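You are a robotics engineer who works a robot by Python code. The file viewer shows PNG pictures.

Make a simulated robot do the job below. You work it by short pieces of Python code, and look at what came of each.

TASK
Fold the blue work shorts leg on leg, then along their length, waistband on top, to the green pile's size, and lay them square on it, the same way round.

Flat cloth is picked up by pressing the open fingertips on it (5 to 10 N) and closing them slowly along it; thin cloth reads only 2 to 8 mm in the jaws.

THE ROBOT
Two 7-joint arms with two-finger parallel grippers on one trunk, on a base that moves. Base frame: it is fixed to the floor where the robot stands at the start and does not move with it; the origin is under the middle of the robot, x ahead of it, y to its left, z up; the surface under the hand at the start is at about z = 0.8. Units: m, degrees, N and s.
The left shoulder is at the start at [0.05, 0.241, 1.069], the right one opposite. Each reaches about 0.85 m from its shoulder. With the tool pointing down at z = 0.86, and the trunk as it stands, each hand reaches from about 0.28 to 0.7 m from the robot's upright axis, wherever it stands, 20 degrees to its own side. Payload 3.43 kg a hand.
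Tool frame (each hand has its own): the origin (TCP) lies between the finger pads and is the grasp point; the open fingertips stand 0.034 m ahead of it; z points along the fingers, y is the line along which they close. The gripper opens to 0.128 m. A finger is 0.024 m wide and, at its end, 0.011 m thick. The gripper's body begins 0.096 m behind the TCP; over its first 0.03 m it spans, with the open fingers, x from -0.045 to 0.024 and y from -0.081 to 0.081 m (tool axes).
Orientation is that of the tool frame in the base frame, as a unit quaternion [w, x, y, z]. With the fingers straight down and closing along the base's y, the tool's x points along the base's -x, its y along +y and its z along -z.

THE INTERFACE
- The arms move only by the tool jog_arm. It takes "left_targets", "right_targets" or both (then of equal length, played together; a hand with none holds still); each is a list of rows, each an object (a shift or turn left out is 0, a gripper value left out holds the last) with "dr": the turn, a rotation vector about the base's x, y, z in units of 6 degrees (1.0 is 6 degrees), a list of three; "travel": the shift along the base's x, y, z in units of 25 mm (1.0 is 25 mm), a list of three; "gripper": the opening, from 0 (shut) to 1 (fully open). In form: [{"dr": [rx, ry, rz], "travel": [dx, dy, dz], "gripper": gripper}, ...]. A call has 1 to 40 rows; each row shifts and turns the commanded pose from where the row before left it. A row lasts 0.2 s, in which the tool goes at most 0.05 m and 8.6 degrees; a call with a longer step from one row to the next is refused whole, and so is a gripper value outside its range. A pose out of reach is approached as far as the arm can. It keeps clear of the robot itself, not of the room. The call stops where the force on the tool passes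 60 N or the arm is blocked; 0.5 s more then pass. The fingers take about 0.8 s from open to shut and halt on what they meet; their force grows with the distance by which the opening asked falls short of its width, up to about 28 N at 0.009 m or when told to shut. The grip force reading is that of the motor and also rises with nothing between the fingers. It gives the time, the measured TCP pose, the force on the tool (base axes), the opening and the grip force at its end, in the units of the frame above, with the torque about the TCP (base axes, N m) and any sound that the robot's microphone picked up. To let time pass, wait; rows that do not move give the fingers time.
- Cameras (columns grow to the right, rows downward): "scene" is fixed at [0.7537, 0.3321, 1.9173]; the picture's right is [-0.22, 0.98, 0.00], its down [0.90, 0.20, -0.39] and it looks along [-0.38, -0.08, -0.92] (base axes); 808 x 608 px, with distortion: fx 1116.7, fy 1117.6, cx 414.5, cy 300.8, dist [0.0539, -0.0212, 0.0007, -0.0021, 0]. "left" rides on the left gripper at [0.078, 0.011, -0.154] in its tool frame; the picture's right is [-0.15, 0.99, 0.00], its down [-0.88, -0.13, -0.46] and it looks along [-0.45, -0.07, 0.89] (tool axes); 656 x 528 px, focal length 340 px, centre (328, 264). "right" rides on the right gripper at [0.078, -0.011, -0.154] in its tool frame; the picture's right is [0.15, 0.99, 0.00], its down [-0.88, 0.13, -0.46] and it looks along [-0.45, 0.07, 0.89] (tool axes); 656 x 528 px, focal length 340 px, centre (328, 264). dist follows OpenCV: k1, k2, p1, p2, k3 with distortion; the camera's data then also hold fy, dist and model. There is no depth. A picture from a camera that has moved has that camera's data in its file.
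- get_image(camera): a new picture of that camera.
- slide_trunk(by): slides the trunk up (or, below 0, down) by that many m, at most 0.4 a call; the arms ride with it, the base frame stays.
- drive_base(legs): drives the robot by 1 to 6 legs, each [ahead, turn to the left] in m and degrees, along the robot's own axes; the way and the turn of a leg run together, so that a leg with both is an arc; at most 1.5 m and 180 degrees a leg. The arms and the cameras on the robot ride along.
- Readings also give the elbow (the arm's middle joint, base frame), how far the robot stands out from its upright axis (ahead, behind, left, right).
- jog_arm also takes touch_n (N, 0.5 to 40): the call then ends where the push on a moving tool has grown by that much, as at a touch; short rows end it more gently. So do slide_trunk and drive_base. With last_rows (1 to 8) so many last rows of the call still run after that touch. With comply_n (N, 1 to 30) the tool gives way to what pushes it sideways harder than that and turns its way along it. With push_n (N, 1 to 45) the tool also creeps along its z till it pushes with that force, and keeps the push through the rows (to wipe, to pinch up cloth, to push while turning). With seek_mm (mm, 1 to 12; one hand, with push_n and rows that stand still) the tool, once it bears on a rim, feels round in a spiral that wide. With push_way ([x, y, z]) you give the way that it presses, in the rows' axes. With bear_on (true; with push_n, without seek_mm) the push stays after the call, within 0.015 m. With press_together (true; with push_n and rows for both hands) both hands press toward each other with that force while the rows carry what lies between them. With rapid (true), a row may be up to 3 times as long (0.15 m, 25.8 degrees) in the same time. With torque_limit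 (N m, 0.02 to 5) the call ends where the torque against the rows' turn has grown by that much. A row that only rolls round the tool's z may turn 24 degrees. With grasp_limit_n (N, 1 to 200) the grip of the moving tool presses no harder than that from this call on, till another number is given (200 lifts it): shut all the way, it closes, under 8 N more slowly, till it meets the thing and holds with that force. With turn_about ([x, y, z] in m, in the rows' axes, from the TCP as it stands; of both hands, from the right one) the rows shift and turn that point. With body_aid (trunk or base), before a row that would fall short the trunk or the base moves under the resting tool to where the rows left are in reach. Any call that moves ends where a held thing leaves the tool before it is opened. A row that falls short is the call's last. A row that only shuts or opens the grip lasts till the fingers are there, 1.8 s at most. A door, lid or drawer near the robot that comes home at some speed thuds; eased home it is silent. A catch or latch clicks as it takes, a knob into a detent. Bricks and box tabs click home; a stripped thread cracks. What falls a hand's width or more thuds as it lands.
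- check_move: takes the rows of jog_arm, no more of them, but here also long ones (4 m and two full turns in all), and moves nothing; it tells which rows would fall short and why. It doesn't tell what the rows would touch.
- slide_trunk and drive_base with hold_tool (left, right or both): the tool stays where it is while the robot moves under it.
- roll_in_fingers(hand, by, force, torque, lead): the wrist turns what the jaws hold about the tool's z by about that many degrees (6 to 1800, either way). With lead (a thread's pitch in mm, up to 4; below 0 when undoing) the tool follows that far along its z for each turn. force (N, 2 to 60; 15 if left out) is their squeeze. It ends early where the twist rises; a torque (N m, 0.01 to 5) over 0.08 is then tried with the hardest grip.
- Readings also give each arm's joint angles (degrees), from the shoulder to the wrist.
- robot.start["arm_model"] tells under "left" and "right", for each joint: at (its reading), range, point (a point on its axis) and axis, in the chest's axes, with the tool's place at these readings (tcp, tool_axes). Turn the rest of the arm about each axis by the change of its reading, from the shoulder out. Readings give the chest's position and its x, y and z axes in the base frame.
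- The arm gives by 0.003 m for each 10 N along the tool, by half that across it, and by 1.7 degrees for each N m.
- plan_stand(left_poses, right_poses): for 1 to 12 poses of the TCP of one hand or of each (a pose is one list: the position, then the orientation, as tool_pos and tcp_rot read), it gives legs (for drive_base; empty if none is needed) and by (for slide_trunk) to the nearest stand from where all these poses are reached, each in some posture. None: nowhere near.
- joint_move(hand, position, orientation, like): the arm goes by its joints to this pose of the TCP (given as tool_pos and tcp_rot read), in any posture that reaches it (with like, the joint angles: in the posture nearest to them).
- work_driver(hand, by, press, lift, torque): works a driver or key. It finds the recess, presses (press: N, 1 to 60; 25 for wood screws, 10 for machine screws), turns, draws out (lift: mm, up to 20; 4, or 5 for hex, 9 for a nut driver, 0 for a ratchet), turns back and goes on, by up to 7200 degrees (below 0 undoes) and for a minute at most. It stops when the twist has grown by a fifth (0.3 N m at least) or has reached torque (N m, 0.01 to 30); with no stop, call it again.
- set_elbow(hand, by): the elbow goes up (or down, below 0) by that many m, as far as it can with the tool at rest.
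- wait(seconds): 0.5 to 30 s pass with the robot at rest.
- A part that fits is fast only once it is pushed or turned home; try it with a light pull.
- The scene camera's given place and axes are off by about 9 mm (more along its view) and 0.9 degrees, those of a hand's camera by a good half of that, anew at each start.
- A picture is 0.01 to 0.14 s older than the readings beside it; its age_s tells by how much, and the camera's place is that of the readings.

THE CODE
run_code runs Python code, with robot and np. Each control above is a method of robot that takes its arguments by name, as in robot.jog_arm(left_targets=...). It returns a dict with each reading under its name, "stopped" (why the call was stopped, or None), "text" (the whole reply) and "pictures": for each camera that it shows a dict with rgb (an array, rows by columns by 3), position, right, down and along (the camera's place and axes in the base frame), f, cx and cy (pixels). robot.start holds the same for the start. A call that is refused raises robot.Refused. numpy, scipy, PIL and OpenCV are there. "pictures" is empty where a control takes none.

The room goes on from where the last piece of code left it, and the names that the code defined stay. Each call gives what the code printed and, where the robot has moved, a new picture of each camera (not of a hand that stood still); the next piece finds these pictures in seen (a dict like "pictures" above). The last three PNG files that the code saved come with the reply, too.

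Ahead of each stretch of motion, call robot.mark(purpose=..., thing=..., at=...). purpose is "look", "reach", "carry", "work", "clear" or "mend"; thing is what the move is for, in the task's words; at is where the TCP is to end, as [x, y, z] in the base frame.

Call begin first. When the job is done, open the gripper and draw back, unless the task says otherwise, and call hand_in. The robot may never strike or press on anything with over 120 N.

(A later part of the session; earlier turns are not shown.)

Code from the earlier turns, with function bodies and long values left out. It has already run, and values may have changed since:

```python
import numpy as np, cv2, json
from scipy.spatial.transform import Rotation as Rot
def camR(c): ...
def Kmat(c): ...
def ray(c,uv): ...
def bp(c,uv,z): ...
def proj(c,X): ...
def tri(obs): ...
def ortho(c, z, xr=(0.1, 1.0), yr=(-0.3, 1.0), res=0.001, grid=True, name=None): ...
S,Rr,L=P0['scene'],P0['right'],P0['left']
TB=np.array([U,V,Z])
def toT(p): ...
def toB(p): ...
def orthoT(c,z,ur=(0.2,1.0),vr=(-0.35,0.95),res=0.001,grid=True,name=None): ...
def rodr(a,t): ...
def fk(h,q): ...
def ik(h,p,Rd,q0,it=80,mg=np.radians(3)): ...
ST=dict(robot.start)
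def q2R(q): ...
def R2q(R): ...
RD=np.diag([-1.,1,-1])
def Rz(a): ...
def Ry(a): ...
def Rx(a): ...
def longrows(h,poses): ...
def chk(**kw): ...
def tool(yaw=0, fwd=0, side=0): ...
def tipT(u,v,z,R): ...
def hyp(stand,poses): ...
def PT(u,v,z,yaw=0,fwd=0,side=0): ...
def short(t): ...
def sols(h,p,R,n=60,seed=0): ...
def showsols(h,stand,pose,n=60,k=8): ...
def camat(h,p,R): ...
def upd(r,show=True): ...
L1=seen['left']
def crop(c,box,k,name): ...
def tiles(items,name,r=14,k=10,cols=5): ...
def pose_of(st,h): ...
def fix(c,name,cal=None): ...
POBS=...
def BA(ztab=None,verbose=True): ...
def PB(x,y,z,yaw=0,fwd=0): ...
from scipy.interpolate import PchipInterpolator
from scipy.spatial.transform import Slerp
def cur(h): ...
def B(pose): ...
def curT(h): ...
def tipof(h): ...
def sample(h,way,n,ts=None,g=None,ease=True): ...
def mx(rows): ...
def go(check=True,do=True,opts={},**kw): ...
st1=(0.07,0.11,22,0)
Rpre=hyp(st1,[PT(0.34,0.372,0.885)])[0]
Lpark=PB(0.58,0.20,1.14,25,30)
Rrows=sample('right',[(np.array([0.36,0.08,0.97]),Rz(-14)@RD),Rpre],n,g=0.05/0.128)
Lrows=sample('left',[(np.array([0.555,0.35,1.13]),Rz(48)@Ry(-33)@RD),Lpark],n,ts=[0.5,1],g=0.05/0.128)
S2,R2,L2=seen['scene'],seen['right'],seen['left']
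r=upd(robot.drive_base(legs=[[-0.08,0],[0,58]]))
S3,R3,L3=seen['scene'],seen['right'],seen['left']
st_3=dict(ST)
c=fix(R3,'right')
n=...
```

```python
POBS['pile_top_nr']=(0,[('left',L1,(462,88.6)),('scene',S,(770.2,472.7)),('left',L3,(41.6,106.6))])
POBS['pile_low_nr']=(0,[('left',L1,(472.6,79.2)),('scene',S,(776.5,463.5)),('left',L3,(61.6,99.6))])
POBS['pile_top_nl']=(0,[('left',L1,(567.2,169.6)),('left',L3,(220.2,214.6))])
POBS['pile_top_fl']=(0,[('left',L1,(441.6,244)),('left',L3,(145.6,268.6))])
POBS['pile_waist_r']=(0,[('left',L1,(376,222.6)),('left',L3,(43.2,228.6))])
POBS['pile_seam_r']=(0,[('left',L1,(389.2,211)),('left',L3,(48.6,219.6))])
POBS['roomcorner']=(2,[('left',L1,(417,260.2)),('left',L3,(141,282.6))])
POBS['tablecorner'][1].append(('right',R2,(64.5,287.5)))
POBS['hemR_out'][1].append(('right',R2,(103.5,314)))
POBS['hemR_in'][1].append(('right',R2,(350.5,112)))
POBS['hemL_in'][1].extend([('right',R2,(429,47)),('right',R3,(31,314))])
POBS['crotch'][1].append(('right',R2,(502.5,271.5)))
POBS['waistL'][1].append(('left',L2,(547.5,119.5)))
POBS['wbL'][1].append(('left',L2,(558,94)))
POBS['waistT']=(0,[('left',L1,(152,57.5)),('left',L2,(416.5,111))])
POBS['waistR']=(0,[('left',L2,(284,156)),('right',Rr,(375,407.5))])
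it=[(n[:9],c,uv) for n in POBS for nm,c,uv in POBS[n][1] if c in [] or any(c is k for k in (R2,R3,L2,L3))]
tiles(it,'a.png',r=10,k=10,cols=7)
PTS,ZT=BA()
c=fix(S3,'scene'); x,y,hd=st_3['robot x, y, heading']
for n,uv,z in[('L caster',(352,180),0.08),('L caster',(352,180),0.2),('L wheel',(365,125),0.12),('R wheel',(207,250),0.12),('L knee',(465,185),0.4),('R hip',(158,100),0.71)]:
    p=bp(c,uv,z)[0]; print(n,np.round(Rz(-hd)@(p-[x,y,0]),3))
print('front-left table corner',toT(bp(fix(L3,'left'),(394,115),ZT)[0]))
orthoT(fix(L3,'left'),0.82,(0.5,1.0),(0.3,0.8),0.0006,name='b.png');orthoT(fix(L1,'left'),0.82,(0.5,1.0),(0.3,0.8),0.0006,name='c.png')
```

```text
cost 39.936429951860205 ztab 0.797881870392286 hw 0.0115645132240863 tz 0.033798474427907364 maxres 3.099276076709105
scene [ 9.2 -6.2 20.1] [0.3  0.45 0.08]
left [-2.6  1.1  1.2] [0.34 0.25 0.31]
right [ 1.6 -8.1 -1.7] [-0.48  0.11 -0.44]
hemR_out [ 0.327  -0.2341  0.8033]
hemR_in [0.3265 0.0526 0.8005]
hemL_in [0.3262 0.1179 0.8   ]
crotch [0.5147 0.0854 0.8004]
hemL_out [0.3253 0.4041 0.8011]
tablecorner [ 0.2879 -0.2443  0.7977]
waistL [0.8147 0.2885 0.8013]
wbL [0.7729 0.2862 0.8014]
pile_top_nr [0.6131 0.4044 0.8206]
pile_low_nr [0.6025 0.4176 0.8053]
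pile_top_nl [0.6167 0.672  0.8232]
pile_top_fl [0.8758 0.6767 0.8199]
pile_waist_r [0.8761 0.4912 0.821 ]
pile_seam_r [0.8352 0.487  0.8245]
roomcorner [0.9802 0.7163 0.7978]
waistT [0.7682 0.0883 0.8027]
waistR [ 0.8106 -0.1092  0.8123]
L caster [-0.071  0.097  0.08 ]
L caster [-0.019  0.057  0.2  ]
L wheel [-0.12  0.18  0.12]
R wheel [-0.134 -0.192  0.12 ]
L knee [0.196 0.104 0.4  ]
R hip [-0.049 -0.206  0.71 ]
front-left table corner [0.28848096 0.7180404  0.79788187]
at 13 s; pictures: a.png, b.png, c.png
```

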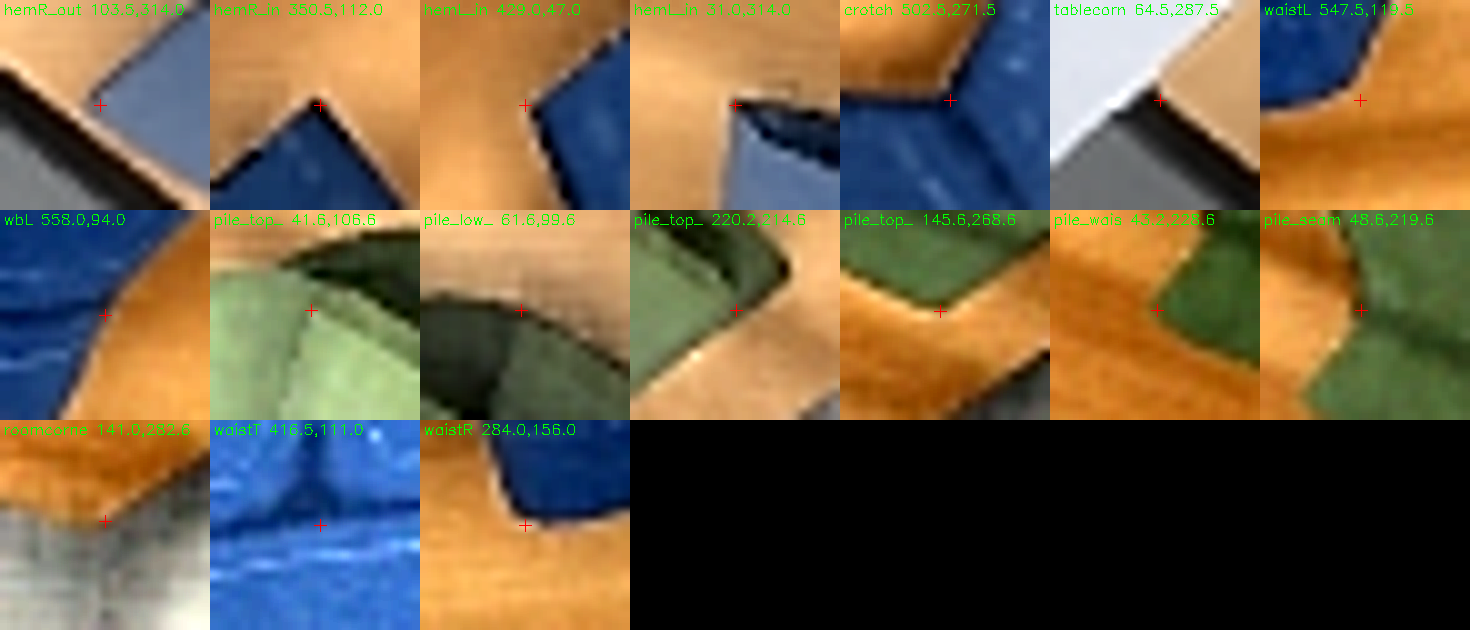

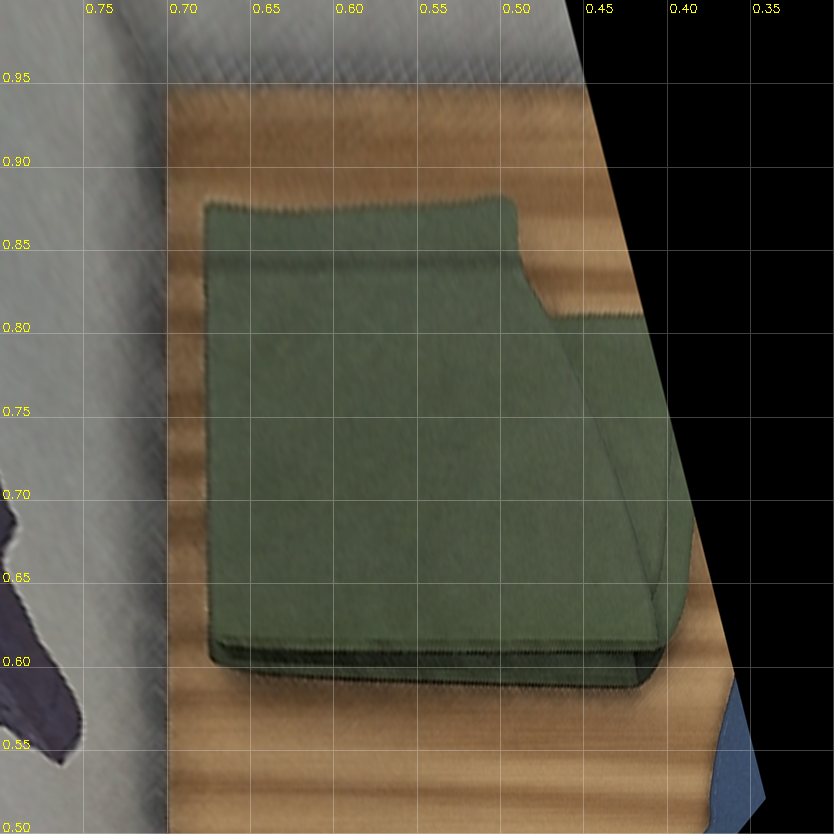

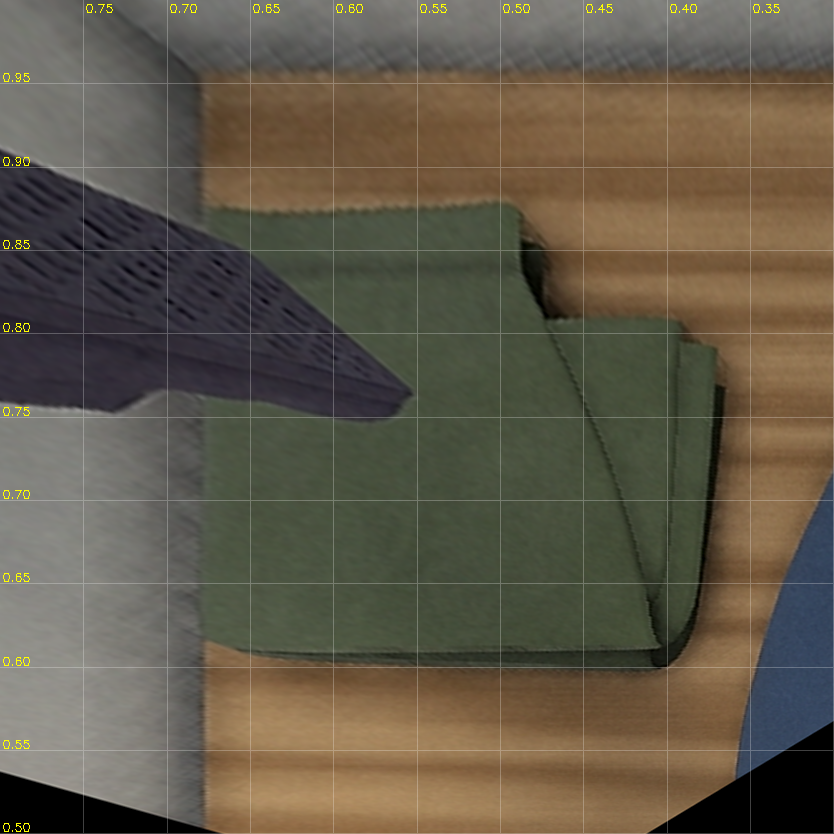

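```python
r=upd(robot.drive_base(legs=[[0.163,-13]]))
```

```text
stopped: stopped in leg 1: the robot was blocked (the scanner: something stands in the base's way); the commanded pose is now the measured one  t 18.5
 base T [0.044 0.098] hd 24.2 chest z 1.07 out [0.62, 0.28, 0.42, 0.3]
  left tipT [0.5001 0.5321 1.1101] z [ 0.33  0.38 -0.87] y [-0.75  0.66  0.  ] w 0.0501 gf 0.1 F [0.1 0.8 1.7] 
      q [133.3, 24.5, -107.4, 73.8, 98.2, -92.8, 68.2] elbowT [0.14 0.53 1.26]
  right tipT [0.3018 0.3708 0.8848] z [ 0. -0. -1.] y [-0.04  1.   -0.  ] w 0.0501 gf 0.1 F [-0.5  1.   1.9] 
      q [114.6, -12.5, -98.6, 79.9, -63.7, 81.5, -69.3] elbowT [0.4  0.09 1.19]
at 18 s; pictures: scene, right, left
```

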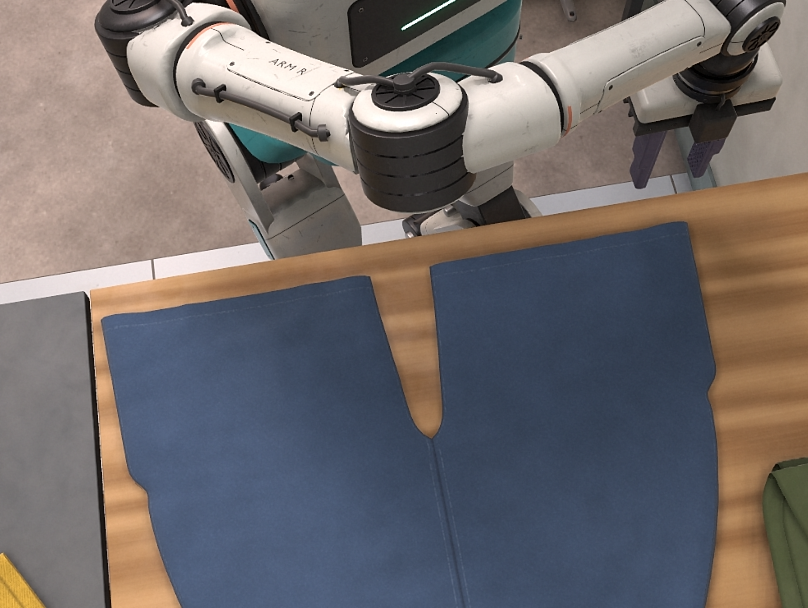

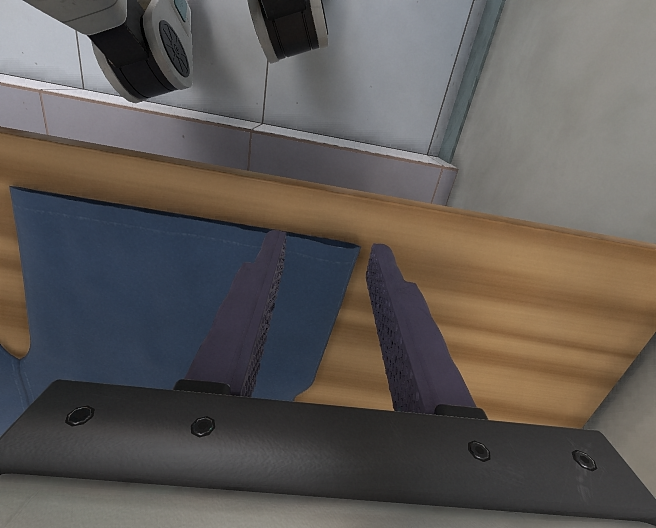

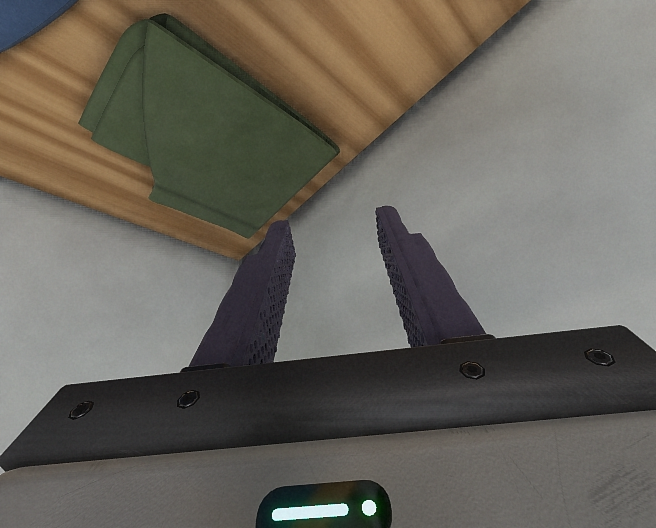

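```python
S4,R4,L4=seen['scene'],seen['right'],seen['left']; st_4=dict(ST)
print('hem corner',toT(bp(fix(R4,'right'),(359,246.5),0.802)[0]),'inner',toT(bp(fix(R4,'right'),(10,186),0.801)[0]))
W0=0.06
tgt=B(PT(0.341,0.404-0.009-W0/2,0.808))
rows=sample('right',[B(PT(0.335,0.366,0.85)),tgt],8,g=W0/0.128)
robot.mark(purpose='reach',thing='blue work shorts',at=list(map(float,tgt[0])))
r=go(right=rows)
if r:
    r=upd(robot.jog_arm(right_targets=[dict(gripper=W0/0.128)]*6,push_n=7)); print(r['text'][:600])
```

```text
hem corner [0.32704635 0.40311736 0.802     ] inner [0.32531987 0.11995017 0.801     ]
steps {'right': (np.float64(0.014), np.float64(0.6))}
stopped: None  t 20.3
 base T [0.044 0.098] hd 24.2 chest z 1.07 out [0.62, 0.28, 0.42, 0.3]
  left tipT [0.5002 0.5322 1.1101] z [ 0.33  0.38 -0.87] y [-0.75  0.66  0.  ] w 0.0501 gf 0.0 F [0.1 0.8 1.7] 
      q [133.3, 24.5, -107.4, 73.8, 98.2, -92.8, 68.2] elbowT [0.14 0.53 1.26]
  right tipT [0.341  0.3647 0.808 ] z [ 0. -0. -1.] y [ 0.  1. -0.] w 0.0602 gf 0.2 F [-0.8  1.2  1.7] 
      q [106.6, -10.1, -106.1, 80.7, -70.1, 74.9, -69.9] elbowT [0.42 0.09 1.15]
stopped: None  t 21.8
 base T [0.044 0.098] hd 24.2 chest z 1.0701 out [0.62, 0.28, 0.42, 0.3]
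  left tipT [0.5    0.5319 1.1103] z [ 0.33  0.38 -0.87] y [-0.75  0.66  0.  ] w 0.0501 gf 0.2 F [0.  0.9 1.6] 
      q [133.3, 24.5, -107.4, 73.8, 98.2, -92.8, 68.2] elbowT [0.14 0.53 1.26]
  right tipT [0.3411 0.3648 0.8026] z [ 0. -0. -1.] y [ 0.  1. -0.] w 0.06 gf 0.0 F [-0.9  0.1  6.4] 
      q [106.0, -10.3, -106.6, 80.5, -70.5, 74.4, -69.9] elbowT [0.42 0.09 1.15]
t: 21.8
left_tool_pos: [0.2473, 0.6687, 1.1397]
left_tcp_rot: [0.209, -0.567, 0.781, 0.154]
left_force: [-0.3, 0.8, 1.6]
left_mean force: [-0.18, 0.77, 1.66]
left_torque: [-0.35, -0.09, -0.16]
left_width: 0.0501
left_gripper_force: 0.2
left_joint angles: [133.3, 24.5, -107.4, 73.8, 98.2, -92.8, 68.2]
left_elbow: [-0.078, 0.541, 1.265]
right_tool_pos: [0.1713, 0.4692, 0.8366]
right_tcp_rot: [0.001, -0.199, 0.98, -0.002]
right_force: [-0.9, -0.3, 6.4]
right_mean force: [-1.11, 0.3, 2.47]
right_torque: [-0.11, -0.27, -0.14]
right_width: 0.06
right_gripper_force: 0.0
right_joint angles: [106.0, -1
at 22 s; pictures: scene, right
```

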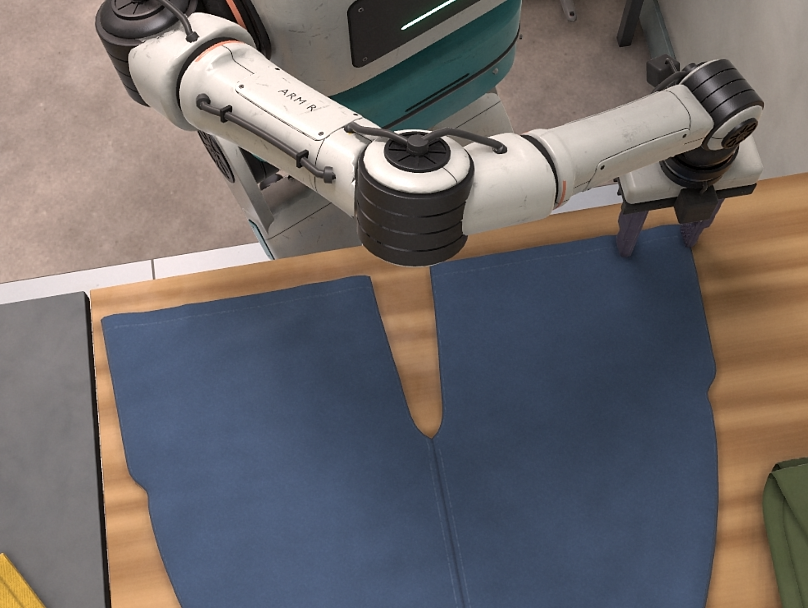

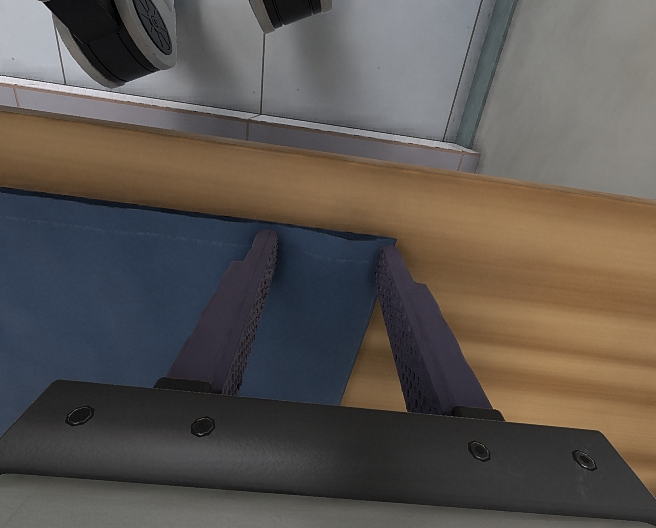

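```python
def closerows(w0,n,shift,pre=2,post=2):
    g0=w0/0.128; d=toB(shift)/0.025/n
    rows=[dict(gripper=g0) for _ in range(pre)]
    for i in range(n): rows.append(dict(travel=[float(a) for a in d],gripper=float(g0*(1-(i+1)/n))))
    return rows+[dict(gripper=0.0) for _ in range(post)]
robot.mark(purpose='work',thing='blue work shorts',at=list(map(float,B(PT(0.341,0.34,0.802))[0])))
r=upd(robot.jog_arm(right_targets=closerows(W0,10,[0,-0.024,0]),push_n=8))
c=robot.get_image('right'); c=c['pictures']['right'] if 'pictures' in c else c
crop(c,(200,160,460,360),5,'a.png')
```

```text
stopped: None  t 25.0
 base T [0.044 0.098] hd 24.2 chest z 1.07 out [0.62, 0.28, 0.42, 0.3]
  left tipT [0.4999 0.532  1.1103] z [ 0.33  0.38 -0.87] y [-0.75  0.66  0.  ] w 0.0501 gf 0.0 F [0.1 0.6 1.9] 
      q [133.3, 24.5, -107.4, 73.8, 98.2, -92.8, 68.2] elbowT [0.14 0.53 1.26]
  right tipT [0.3407 0.3423 0.8028] z [ 0.01  0.01 -1.  ] y [0.   1.   0.01] w 0.0099 gf 28.4 F [-1.3  2.8  9.1] 
      q [107.3, -6.0, -106.8, 88.1, -71.8, 72.5, -66.6] elbowT [0.43 0.07 1.16]
Traceback (most recent call last):
  File "code22", line 9, in <module>
    c=robot.get_image('right'); c=c['pictures']['right'] if 'pictures' in c else c
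TypeError: Robot.__getattr__.<locals>.call() takes 0 positional arguments but 1 was given
at 25 s; pictures: scene, right
```

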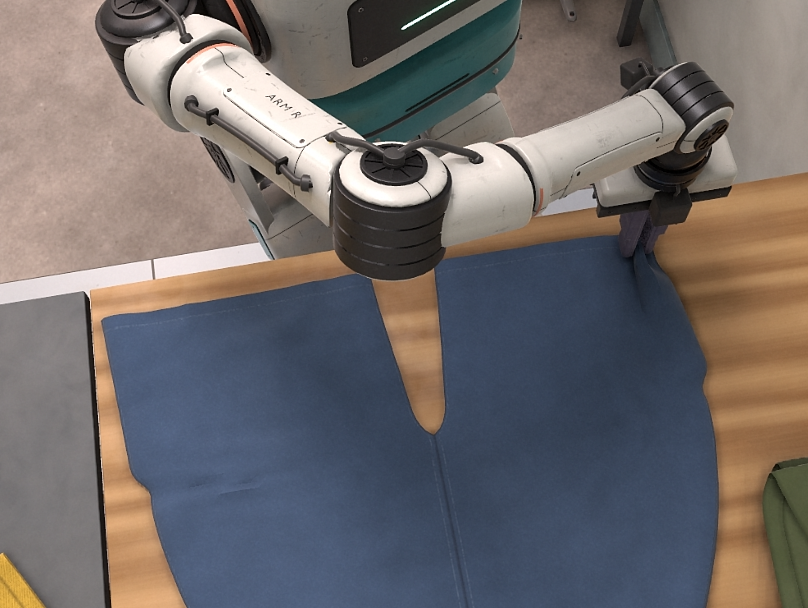

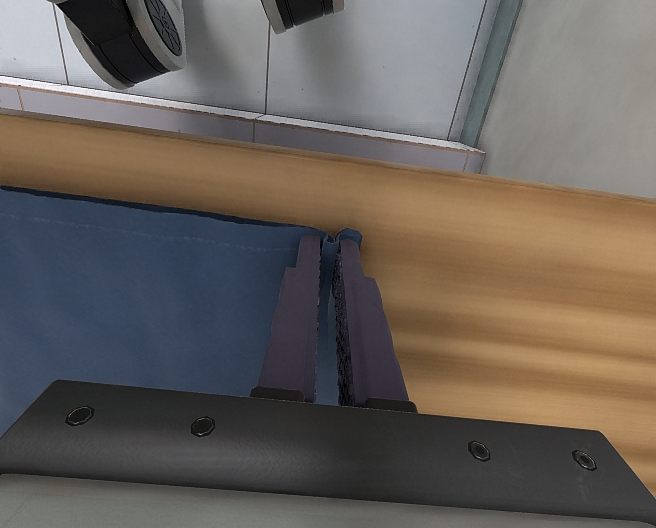

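```python
def img(n): 
    r=robot.get_image(camera=n); return r['pictures'][n]
S5,R5=seen['scene'],seen['right']
crop(R5,(230,170,430,330),5,'a.png')
def standT():
    x,y,hd=ST['robot x, y, heading']; p=toT([x,y,0]); return (p[0],p[1],hd-23,ST['chest position'][2]-1.0692)
def hypB(stand,poses):
    # poses (table frame) as seen from a hypothetical stand, mapped onto the robot as it stands now (base frame)
    x,y,hd=ST['robot x, y, heading']; dz=ST['chest position'][2]-1.0692
    return [(Rz(hd)@p+[x,y,dz],Rz(hd)@R) for p,R in hyp(stand,poses)]
now=standT(); print(now)
zt=0.802
Hp=PT(0.44,0.11,0.96,side=30); Lh=PT(0.69,0.31,0.92,fwd=36)
Lpre=[PT(0.58,0.47,1.08,yaw=25,fwd=33),Lh]; Rpre=[PT(0.37,0.24,0.89,side=12),Hp]
print('now',short(chk(left=hypB(now,Lpre),right=hypB(now,Rpre))))
for hd in(-26,-30,-34,-38):
  for tl in(33,38):
    Ls=[];Rs=[]
    for h in np.linspace(now[2],hd,4)[1:]:
        Ls+=hypB((now[0],now[1],h,0),[Lh]);Rs+=hypB((now[0],now[1],h,0),[Hp])
    st=(now[0],now[1],hd,0)
    Lp=[PT(0.80,0.25,zt,fwd=tl),PT(0.80,0.16,0.89,fwd=tl),PT(0.80,0.086,0.95,fwd=tl),PT(0.80,0.0,0.89,fwd=tl),PT(0.80,-0.07,0.815,fwd=tl),PT(0.80,-0.12,0.815,fwd=tl)]
    Rp=[Hp,PT(0.39,0.09,1.0,side=30),PT(0.345,0.06,1.04,side=30),PT(0.345,-0.06,0.95,side=30),PT(0.345,-0.18,0.82,side=30),PT(0.345,-0.24,0.82,side=30)]
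    print(hd,tl,short(chk(left=hypB(now,Lpre)+Ls+hypB(st,Lp),right=hypB(now,Rpre)+Rs+hypB(st,Rp))))
```

```text
(np.float64(0.04417373484803386), np.float64(0.09792446655241784), 24.200000000000003, 0.0008000000000001339)
now OK
-26 33 left hand would fall short: row 11 (row 11: the arm is stretched; short by 0.011 m and 0.0 degrees)
-26 38 OK
-30 33 OK
-30 38 OK
-34 33 OK
-34 38 OK
-38 33 OK
-38 38 OK
at 25 s; pictures: scene, a.png
```

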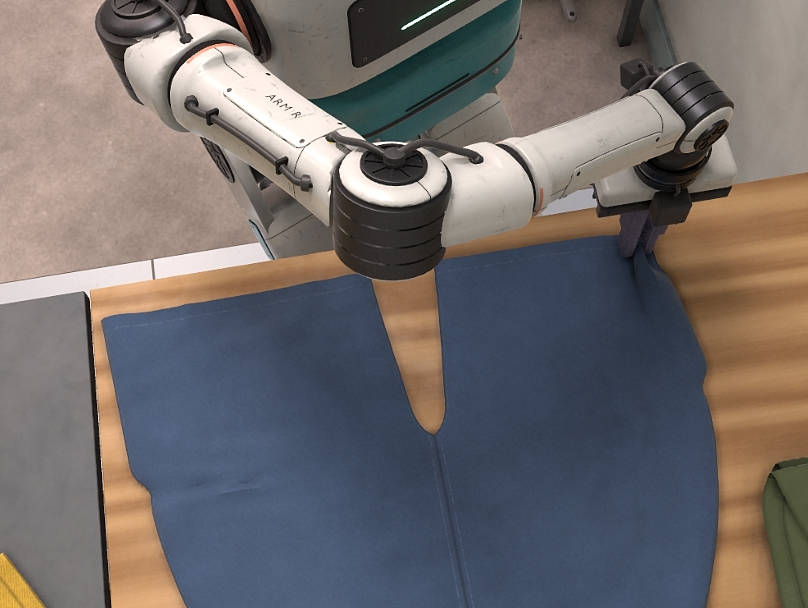

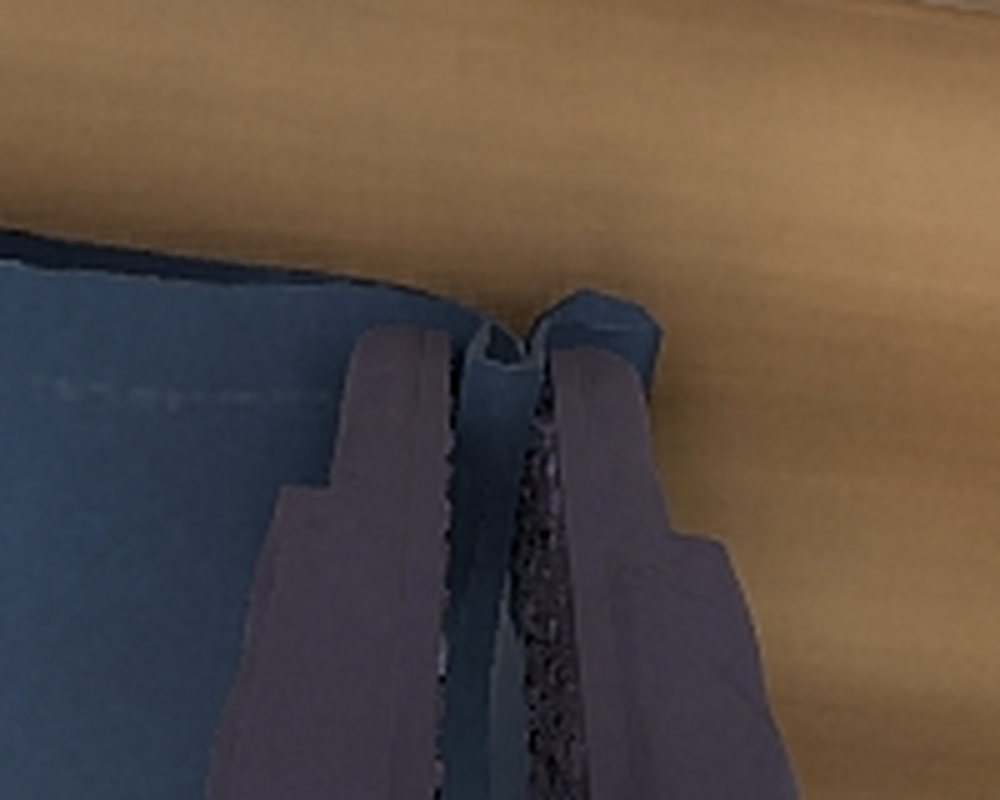

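```python
Hp=PT(0.44,0.11,0.965,side=30); Lh=PT(0.69,0.30,0.92,fwd=34)
n=20
Rrows=sample('right',[B(PT(0.35,0.312,0.853,side=4)),B(PT(0.385,0.22,0.93,side=16)),B(Hp)],n)
Lrows=sample('left',[B(PT(0.58,0.46,1.08,yaw=27,fwd=32)),B(Lh)],n,ts=[0.5,1],g=W0/0.128)
robot.mark(purpose='work',thing='blue work shorts',at=list(map(float,B(Hp)[0])))
r=go(left=Lrows,right=Rrows)
```

```text
steps {'left': (np.float64(0.03), np.float64(3.8)), 'right': (np.float64(0.021), np.float64(2.1))}
stopped: None  t 29.5
 base T [0.044 0.098] hd 24.2 chest z 1.0702 out [0.7, 0.28, 0.29, 0.59]
  left tipT [0.6905 0.2999 0.9194] z [ 0.56  0.   -0.83] y [-0.  1.  0.] w 0.0602 gf 0.1 F [0.7 0.6 1.9] 
      q [105.9, -1.4, -104.1, 56.3, 91.5, -58.9, 37.0] elbowT [0.27 0.44 1.15]
  right tipT [0.4399 0.1083 0.9623] z [-0.01  0.49 -0.87] y [-0.    0.87  0.49] w 0.0098 gf 27.1 F [-0.6  2.5  1.7] 
      q [118.3, 70.1, -92.7, 130.1, -64.9, 72.4, -93.7] elbowT [ 0.4  -0.32  1.13]
at 30 s; pictures: scene, right, left
```

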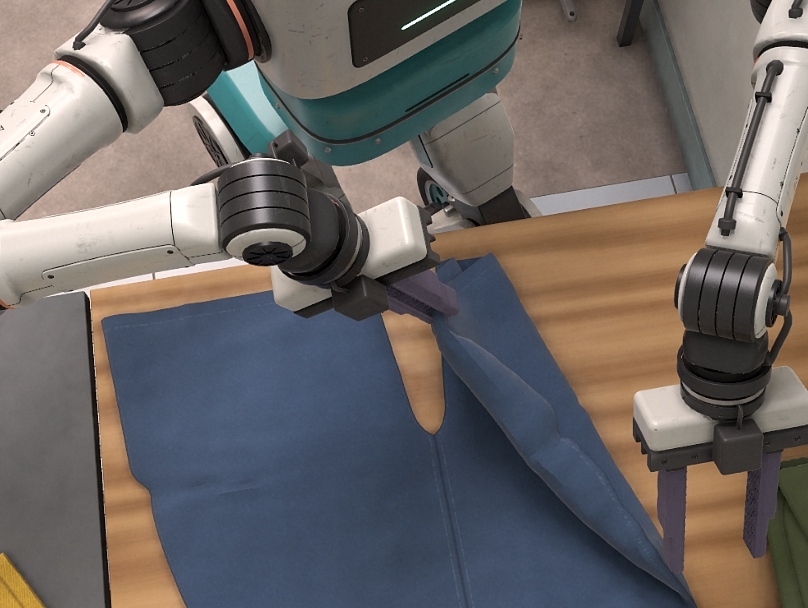

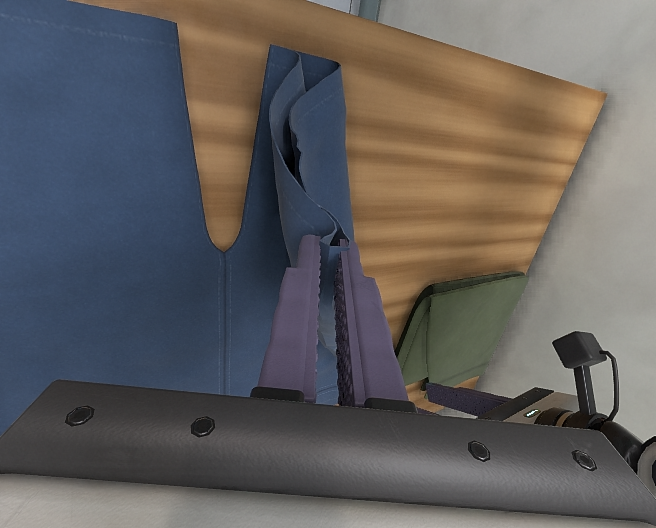

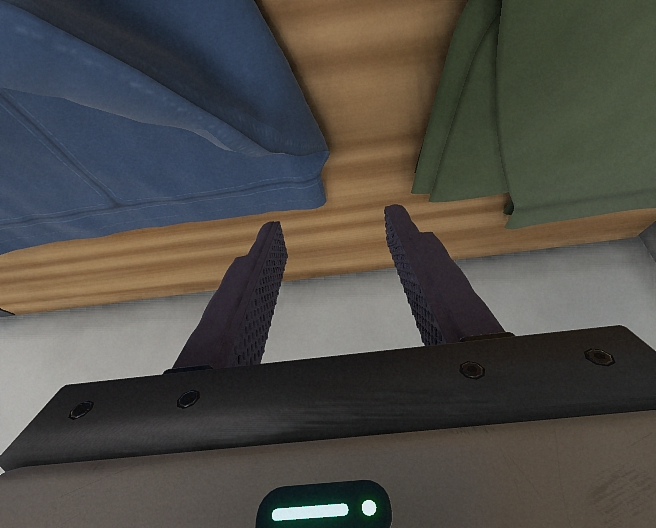

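```python
S6,R6,L6=seen['scene'],seen['right'],seen['left']
robot.mark(purpose='reach',thing='blue work shorts',at=list(map(float,B(PT(0.80,0.25,0.802,fwd=34))[0])))
r=upd(robot.drive_base(legs=[[0,-56]],hold_tool='both'))
orthoT(fix(img('left'),'left'),0.805,(0.6,0.95),(0.0,0.5),0.0005,name='a.png')
```

```text
stopped: None  t 38.3
 base T [0.038 0.099] hd -31.0 chest z 1.0706 out [0.48, 0.28, 0.61, 0.3]
  left tipT [0.688  0.3075 0.9206] z [ 0.56  0.01 -0.83] y [-0.01  1.    0.  ] w 0.0602 gf 0.1 F [0.3 0.1 1.7] 
      q [131.8, 93.8, -115.4, 121.0, 66.9, -87.3, 57.1] elbowT [0.37 0.54 1.06]
  right tipT [0.4404 0.1131 0.9621] z [-0.01  0.49 -0.87] y [-0.01  0.87  0.49] w 0.0098 gf 27.3 F [0.1 0.4 3. ] 
      q [105.8, -6.3, -85.1, 74.3, -56.6, 74.4, -131.0] elbowT [ 0.24 -0.24  1.16]
at 39 s; pictures: scene, right, left, a.png
```

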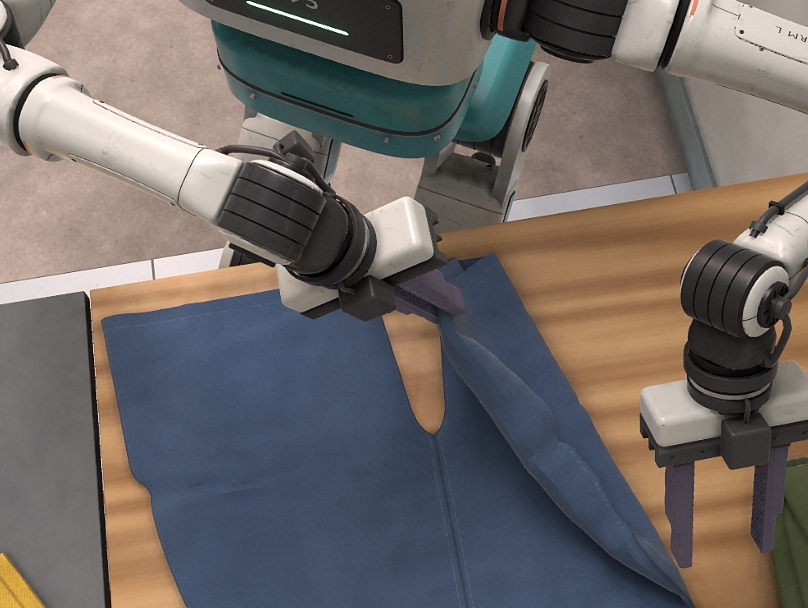

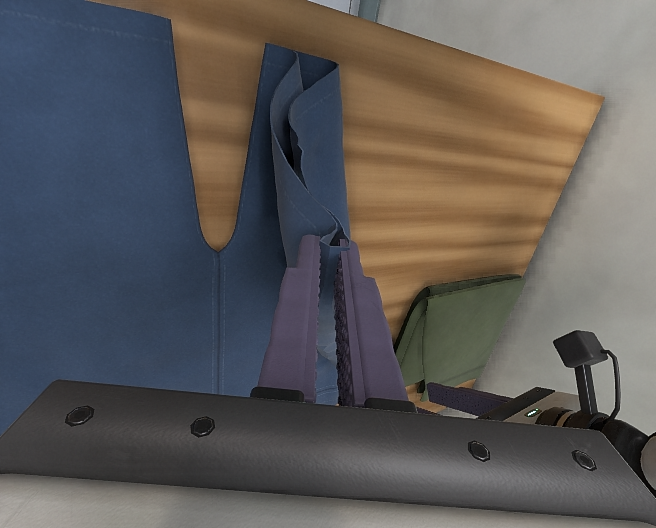

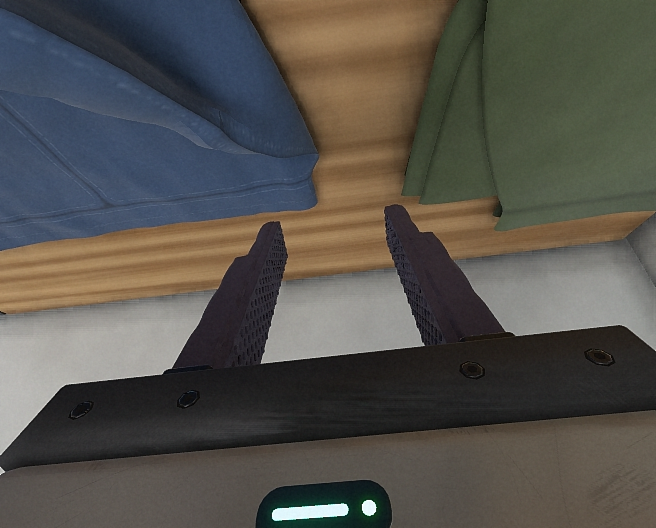

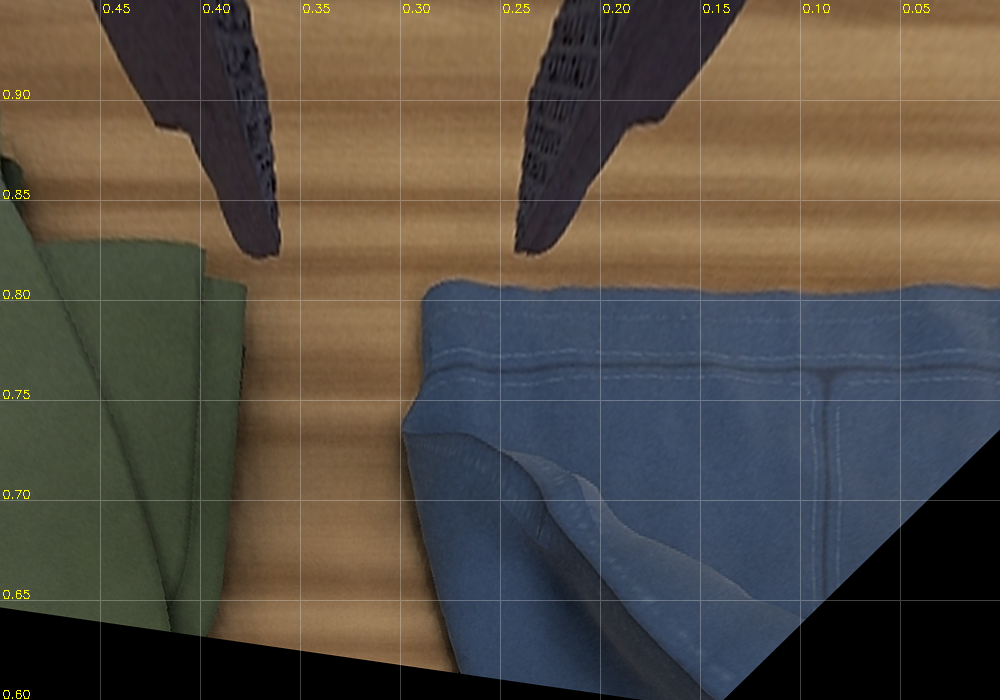

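```python
print(ST['t'], np.round(tipof('left'),3), np.round(tipof('right'),3))
S7,R7,L7=seen.get('scene'),seen.get('right'),seen.get('left')
tgt=B(PT(0.798,0.249,0.815,fwd=34))
rows=sample('left',[B(PT(0.775,0.258,0.865,fwd=34)),tgt],11)
robot.mark(purpose='reach',thing='blue work shorts',at=list(map(float,tgt[0])))
r=go(left=rows)
if r:
    r=upd(robot.jog_arm(left_targets=[dict(gripper=W0/0.128)]*7,push_n=7,push_way=[0,0,-1]))
    crop(img('left'),(200,130,460,330),5,'a.png')
```

```text
38.3 [0.688 0.308 0.921] [0.44  0.113 0.962]
steps {'left': (np.float64(0.02), np.float64(0.2))}
stopped: None  t 41.3
 base T [0.038 0.099] hd -31.0 chest z 1.0708 out [0.6, 0.28, 0.59, 0.3]
  left tipT [0.7979 0.2487 0.8147] z [ 0.56  0.   -0.83] y [0.   1.   0.01] w 0.0602 gf 0.0 F [-0.4  1.   3.9] 
      q [110.1, 71.5, -121.0, 95.6, 64.0, -59.8, 64.4] elbowT [0.45 0.47 1.1 ]
  right tipT [0.4403 0.1133 0.9621] z [-0.01  0.49 -0.87] y [-0.01  0.87  0.49] w 0.0098 gf 27.2 F [0.2 0.6 2.9] 
      q [105.7, -6.3, -85.1, 74.4, -56.6, 74.4, -131.0] elbowT [ 0.24 -0.24  1.16]
stopped: None  t 43.0
 base T [0.038 0.099] hd -31.0 chest z 1.0708 out [0.6, 0.28, 0.59, 0.3]
  left tipT [0.7978 0.2489 0.8102] z [ 0.56  0.   -0.83] y [0. 1. 0.] w 0.059 gf 0.1 F [-0.1  0.9  5.5] 
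      q [109.5, 71.5, -121.1, 95.6, 63.5, -59.1, 64.9] elbowT [0.45 0.47 1.1 ]
  right tipT [0.4402 0.1132 0.9622] z [-0.01  0.49 -0.87] y [-0.01  0.87  0.49] w 0.0098 gf 27.2 F [0.1 0.6 2.9] 
      q [105.7, -6.3, -85.1, 74.4, -56.6, 74.4, -131.0] elbowT [ 0.24 -0.24  1.16]
at 43 s; pictures: scene, left, a.png
```

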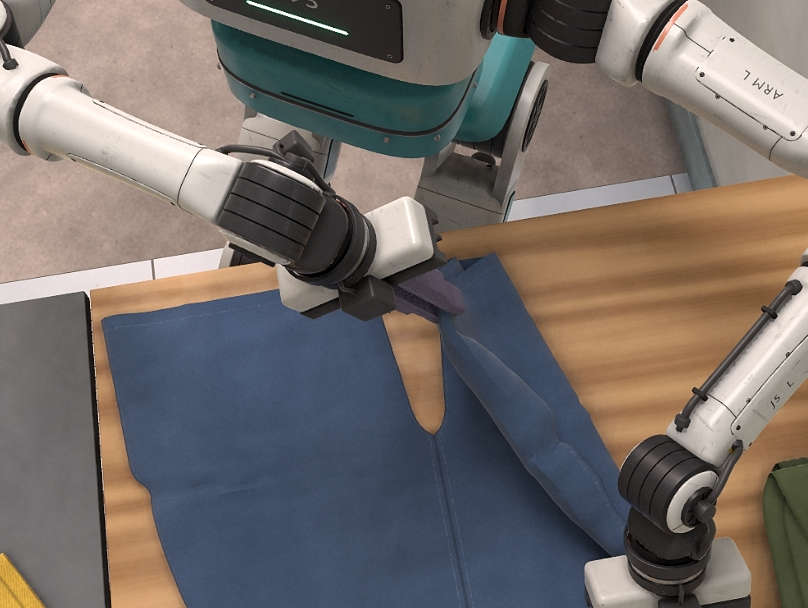

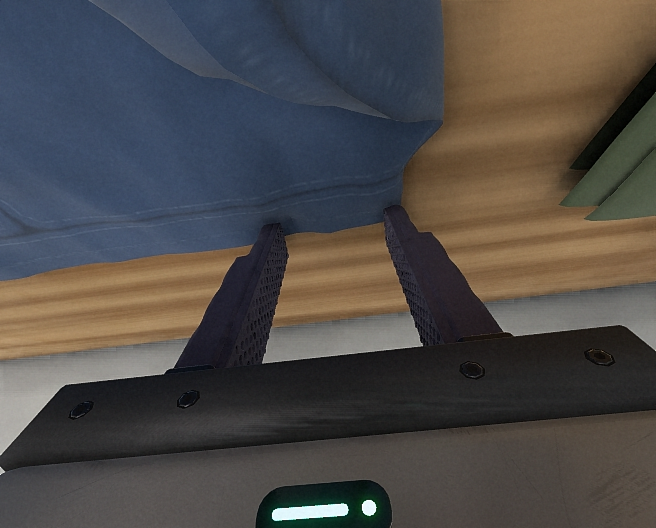

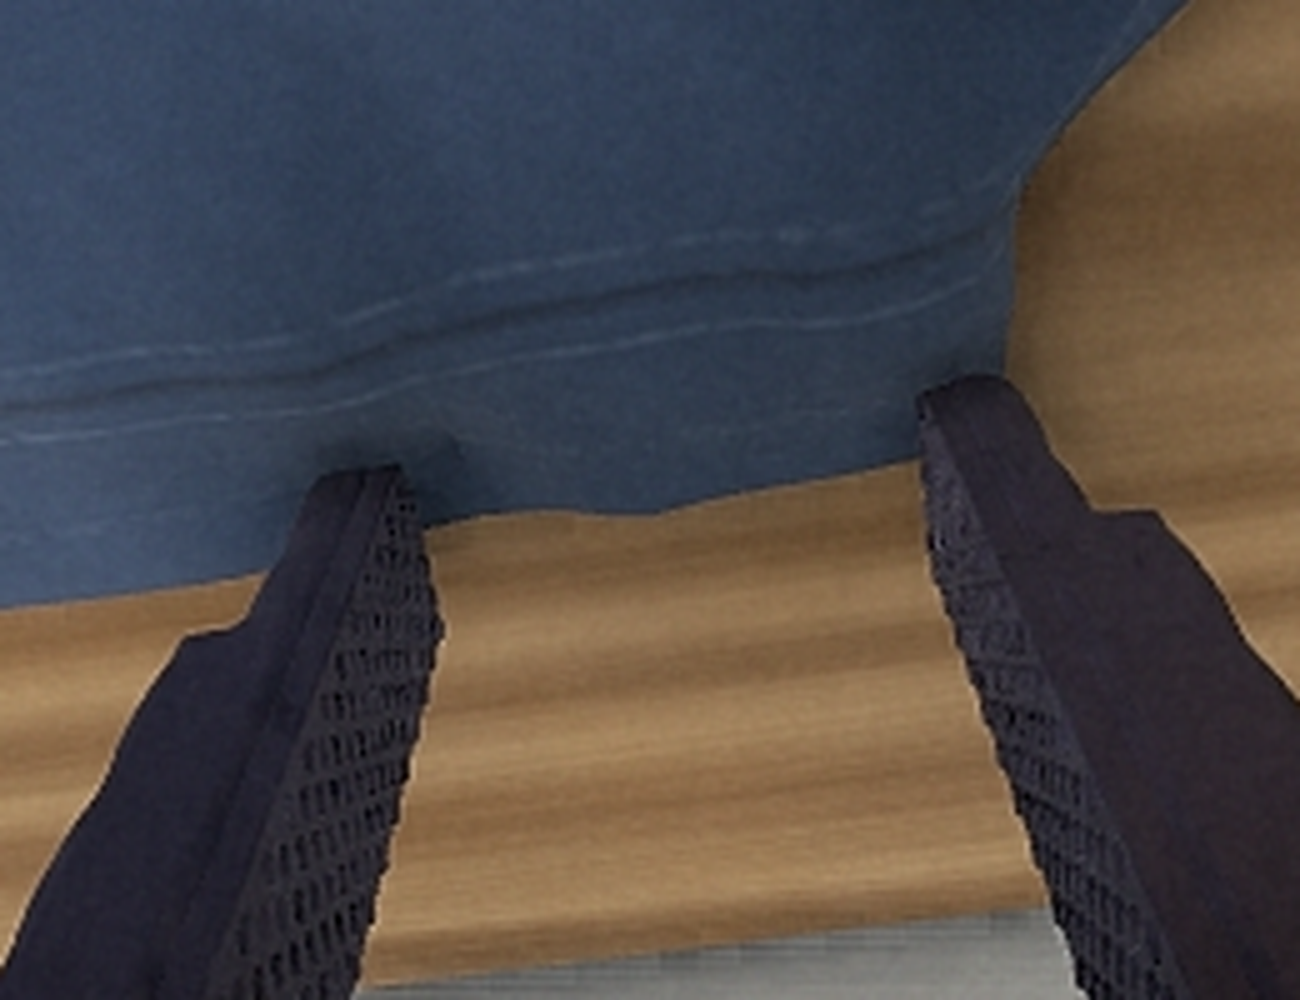

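```python
robot.mark(purpose='work',thing='blue work shorts',at=list(map(float,B(PT(0.798,0.225,0.81,fwd=34))[0])))
r=upd(robot.jog_arm(left_targets=closerows(0.059,10,[0,-0.023,0],pre=3),push_n=8,push_way=[0,0,-1]))
crop(img('left'),(200,130,460,330),5,'a.png')
```

```text
stopped: None  t 46.2
 base T [0.038 0.099] hd -31.0 chest z 1.0708 out [0.6, 0.28, 0.59, 0.3]
  left tipT [0.798  0.2272 0.8097] z [ 0.57  0.   -0.82] y [-0.  1.  0.] w 0.0086 gf 26.0 F [0.8 2.3 7.9] 
      q [108.1, 68.3, -120.2, 95.1, 62.9, -59.5, 68.1] elbowT [0.46 0.46 1.1 ]
  right tipT [0.4398 0.1131 0.9624] z [-0.01  0.49 -0.87] y [-0.01  0.87  0.49] w 0.0098 gf 26.9 F [0.1 0.6 2.9] 
      q [105.7, -6.3, -85.1, 74.4, -56.6, 74.4, -131.0] elbowT [ 0.24 -0.24  1.16]
at 46 s; pictures: scene, left, a.png
```

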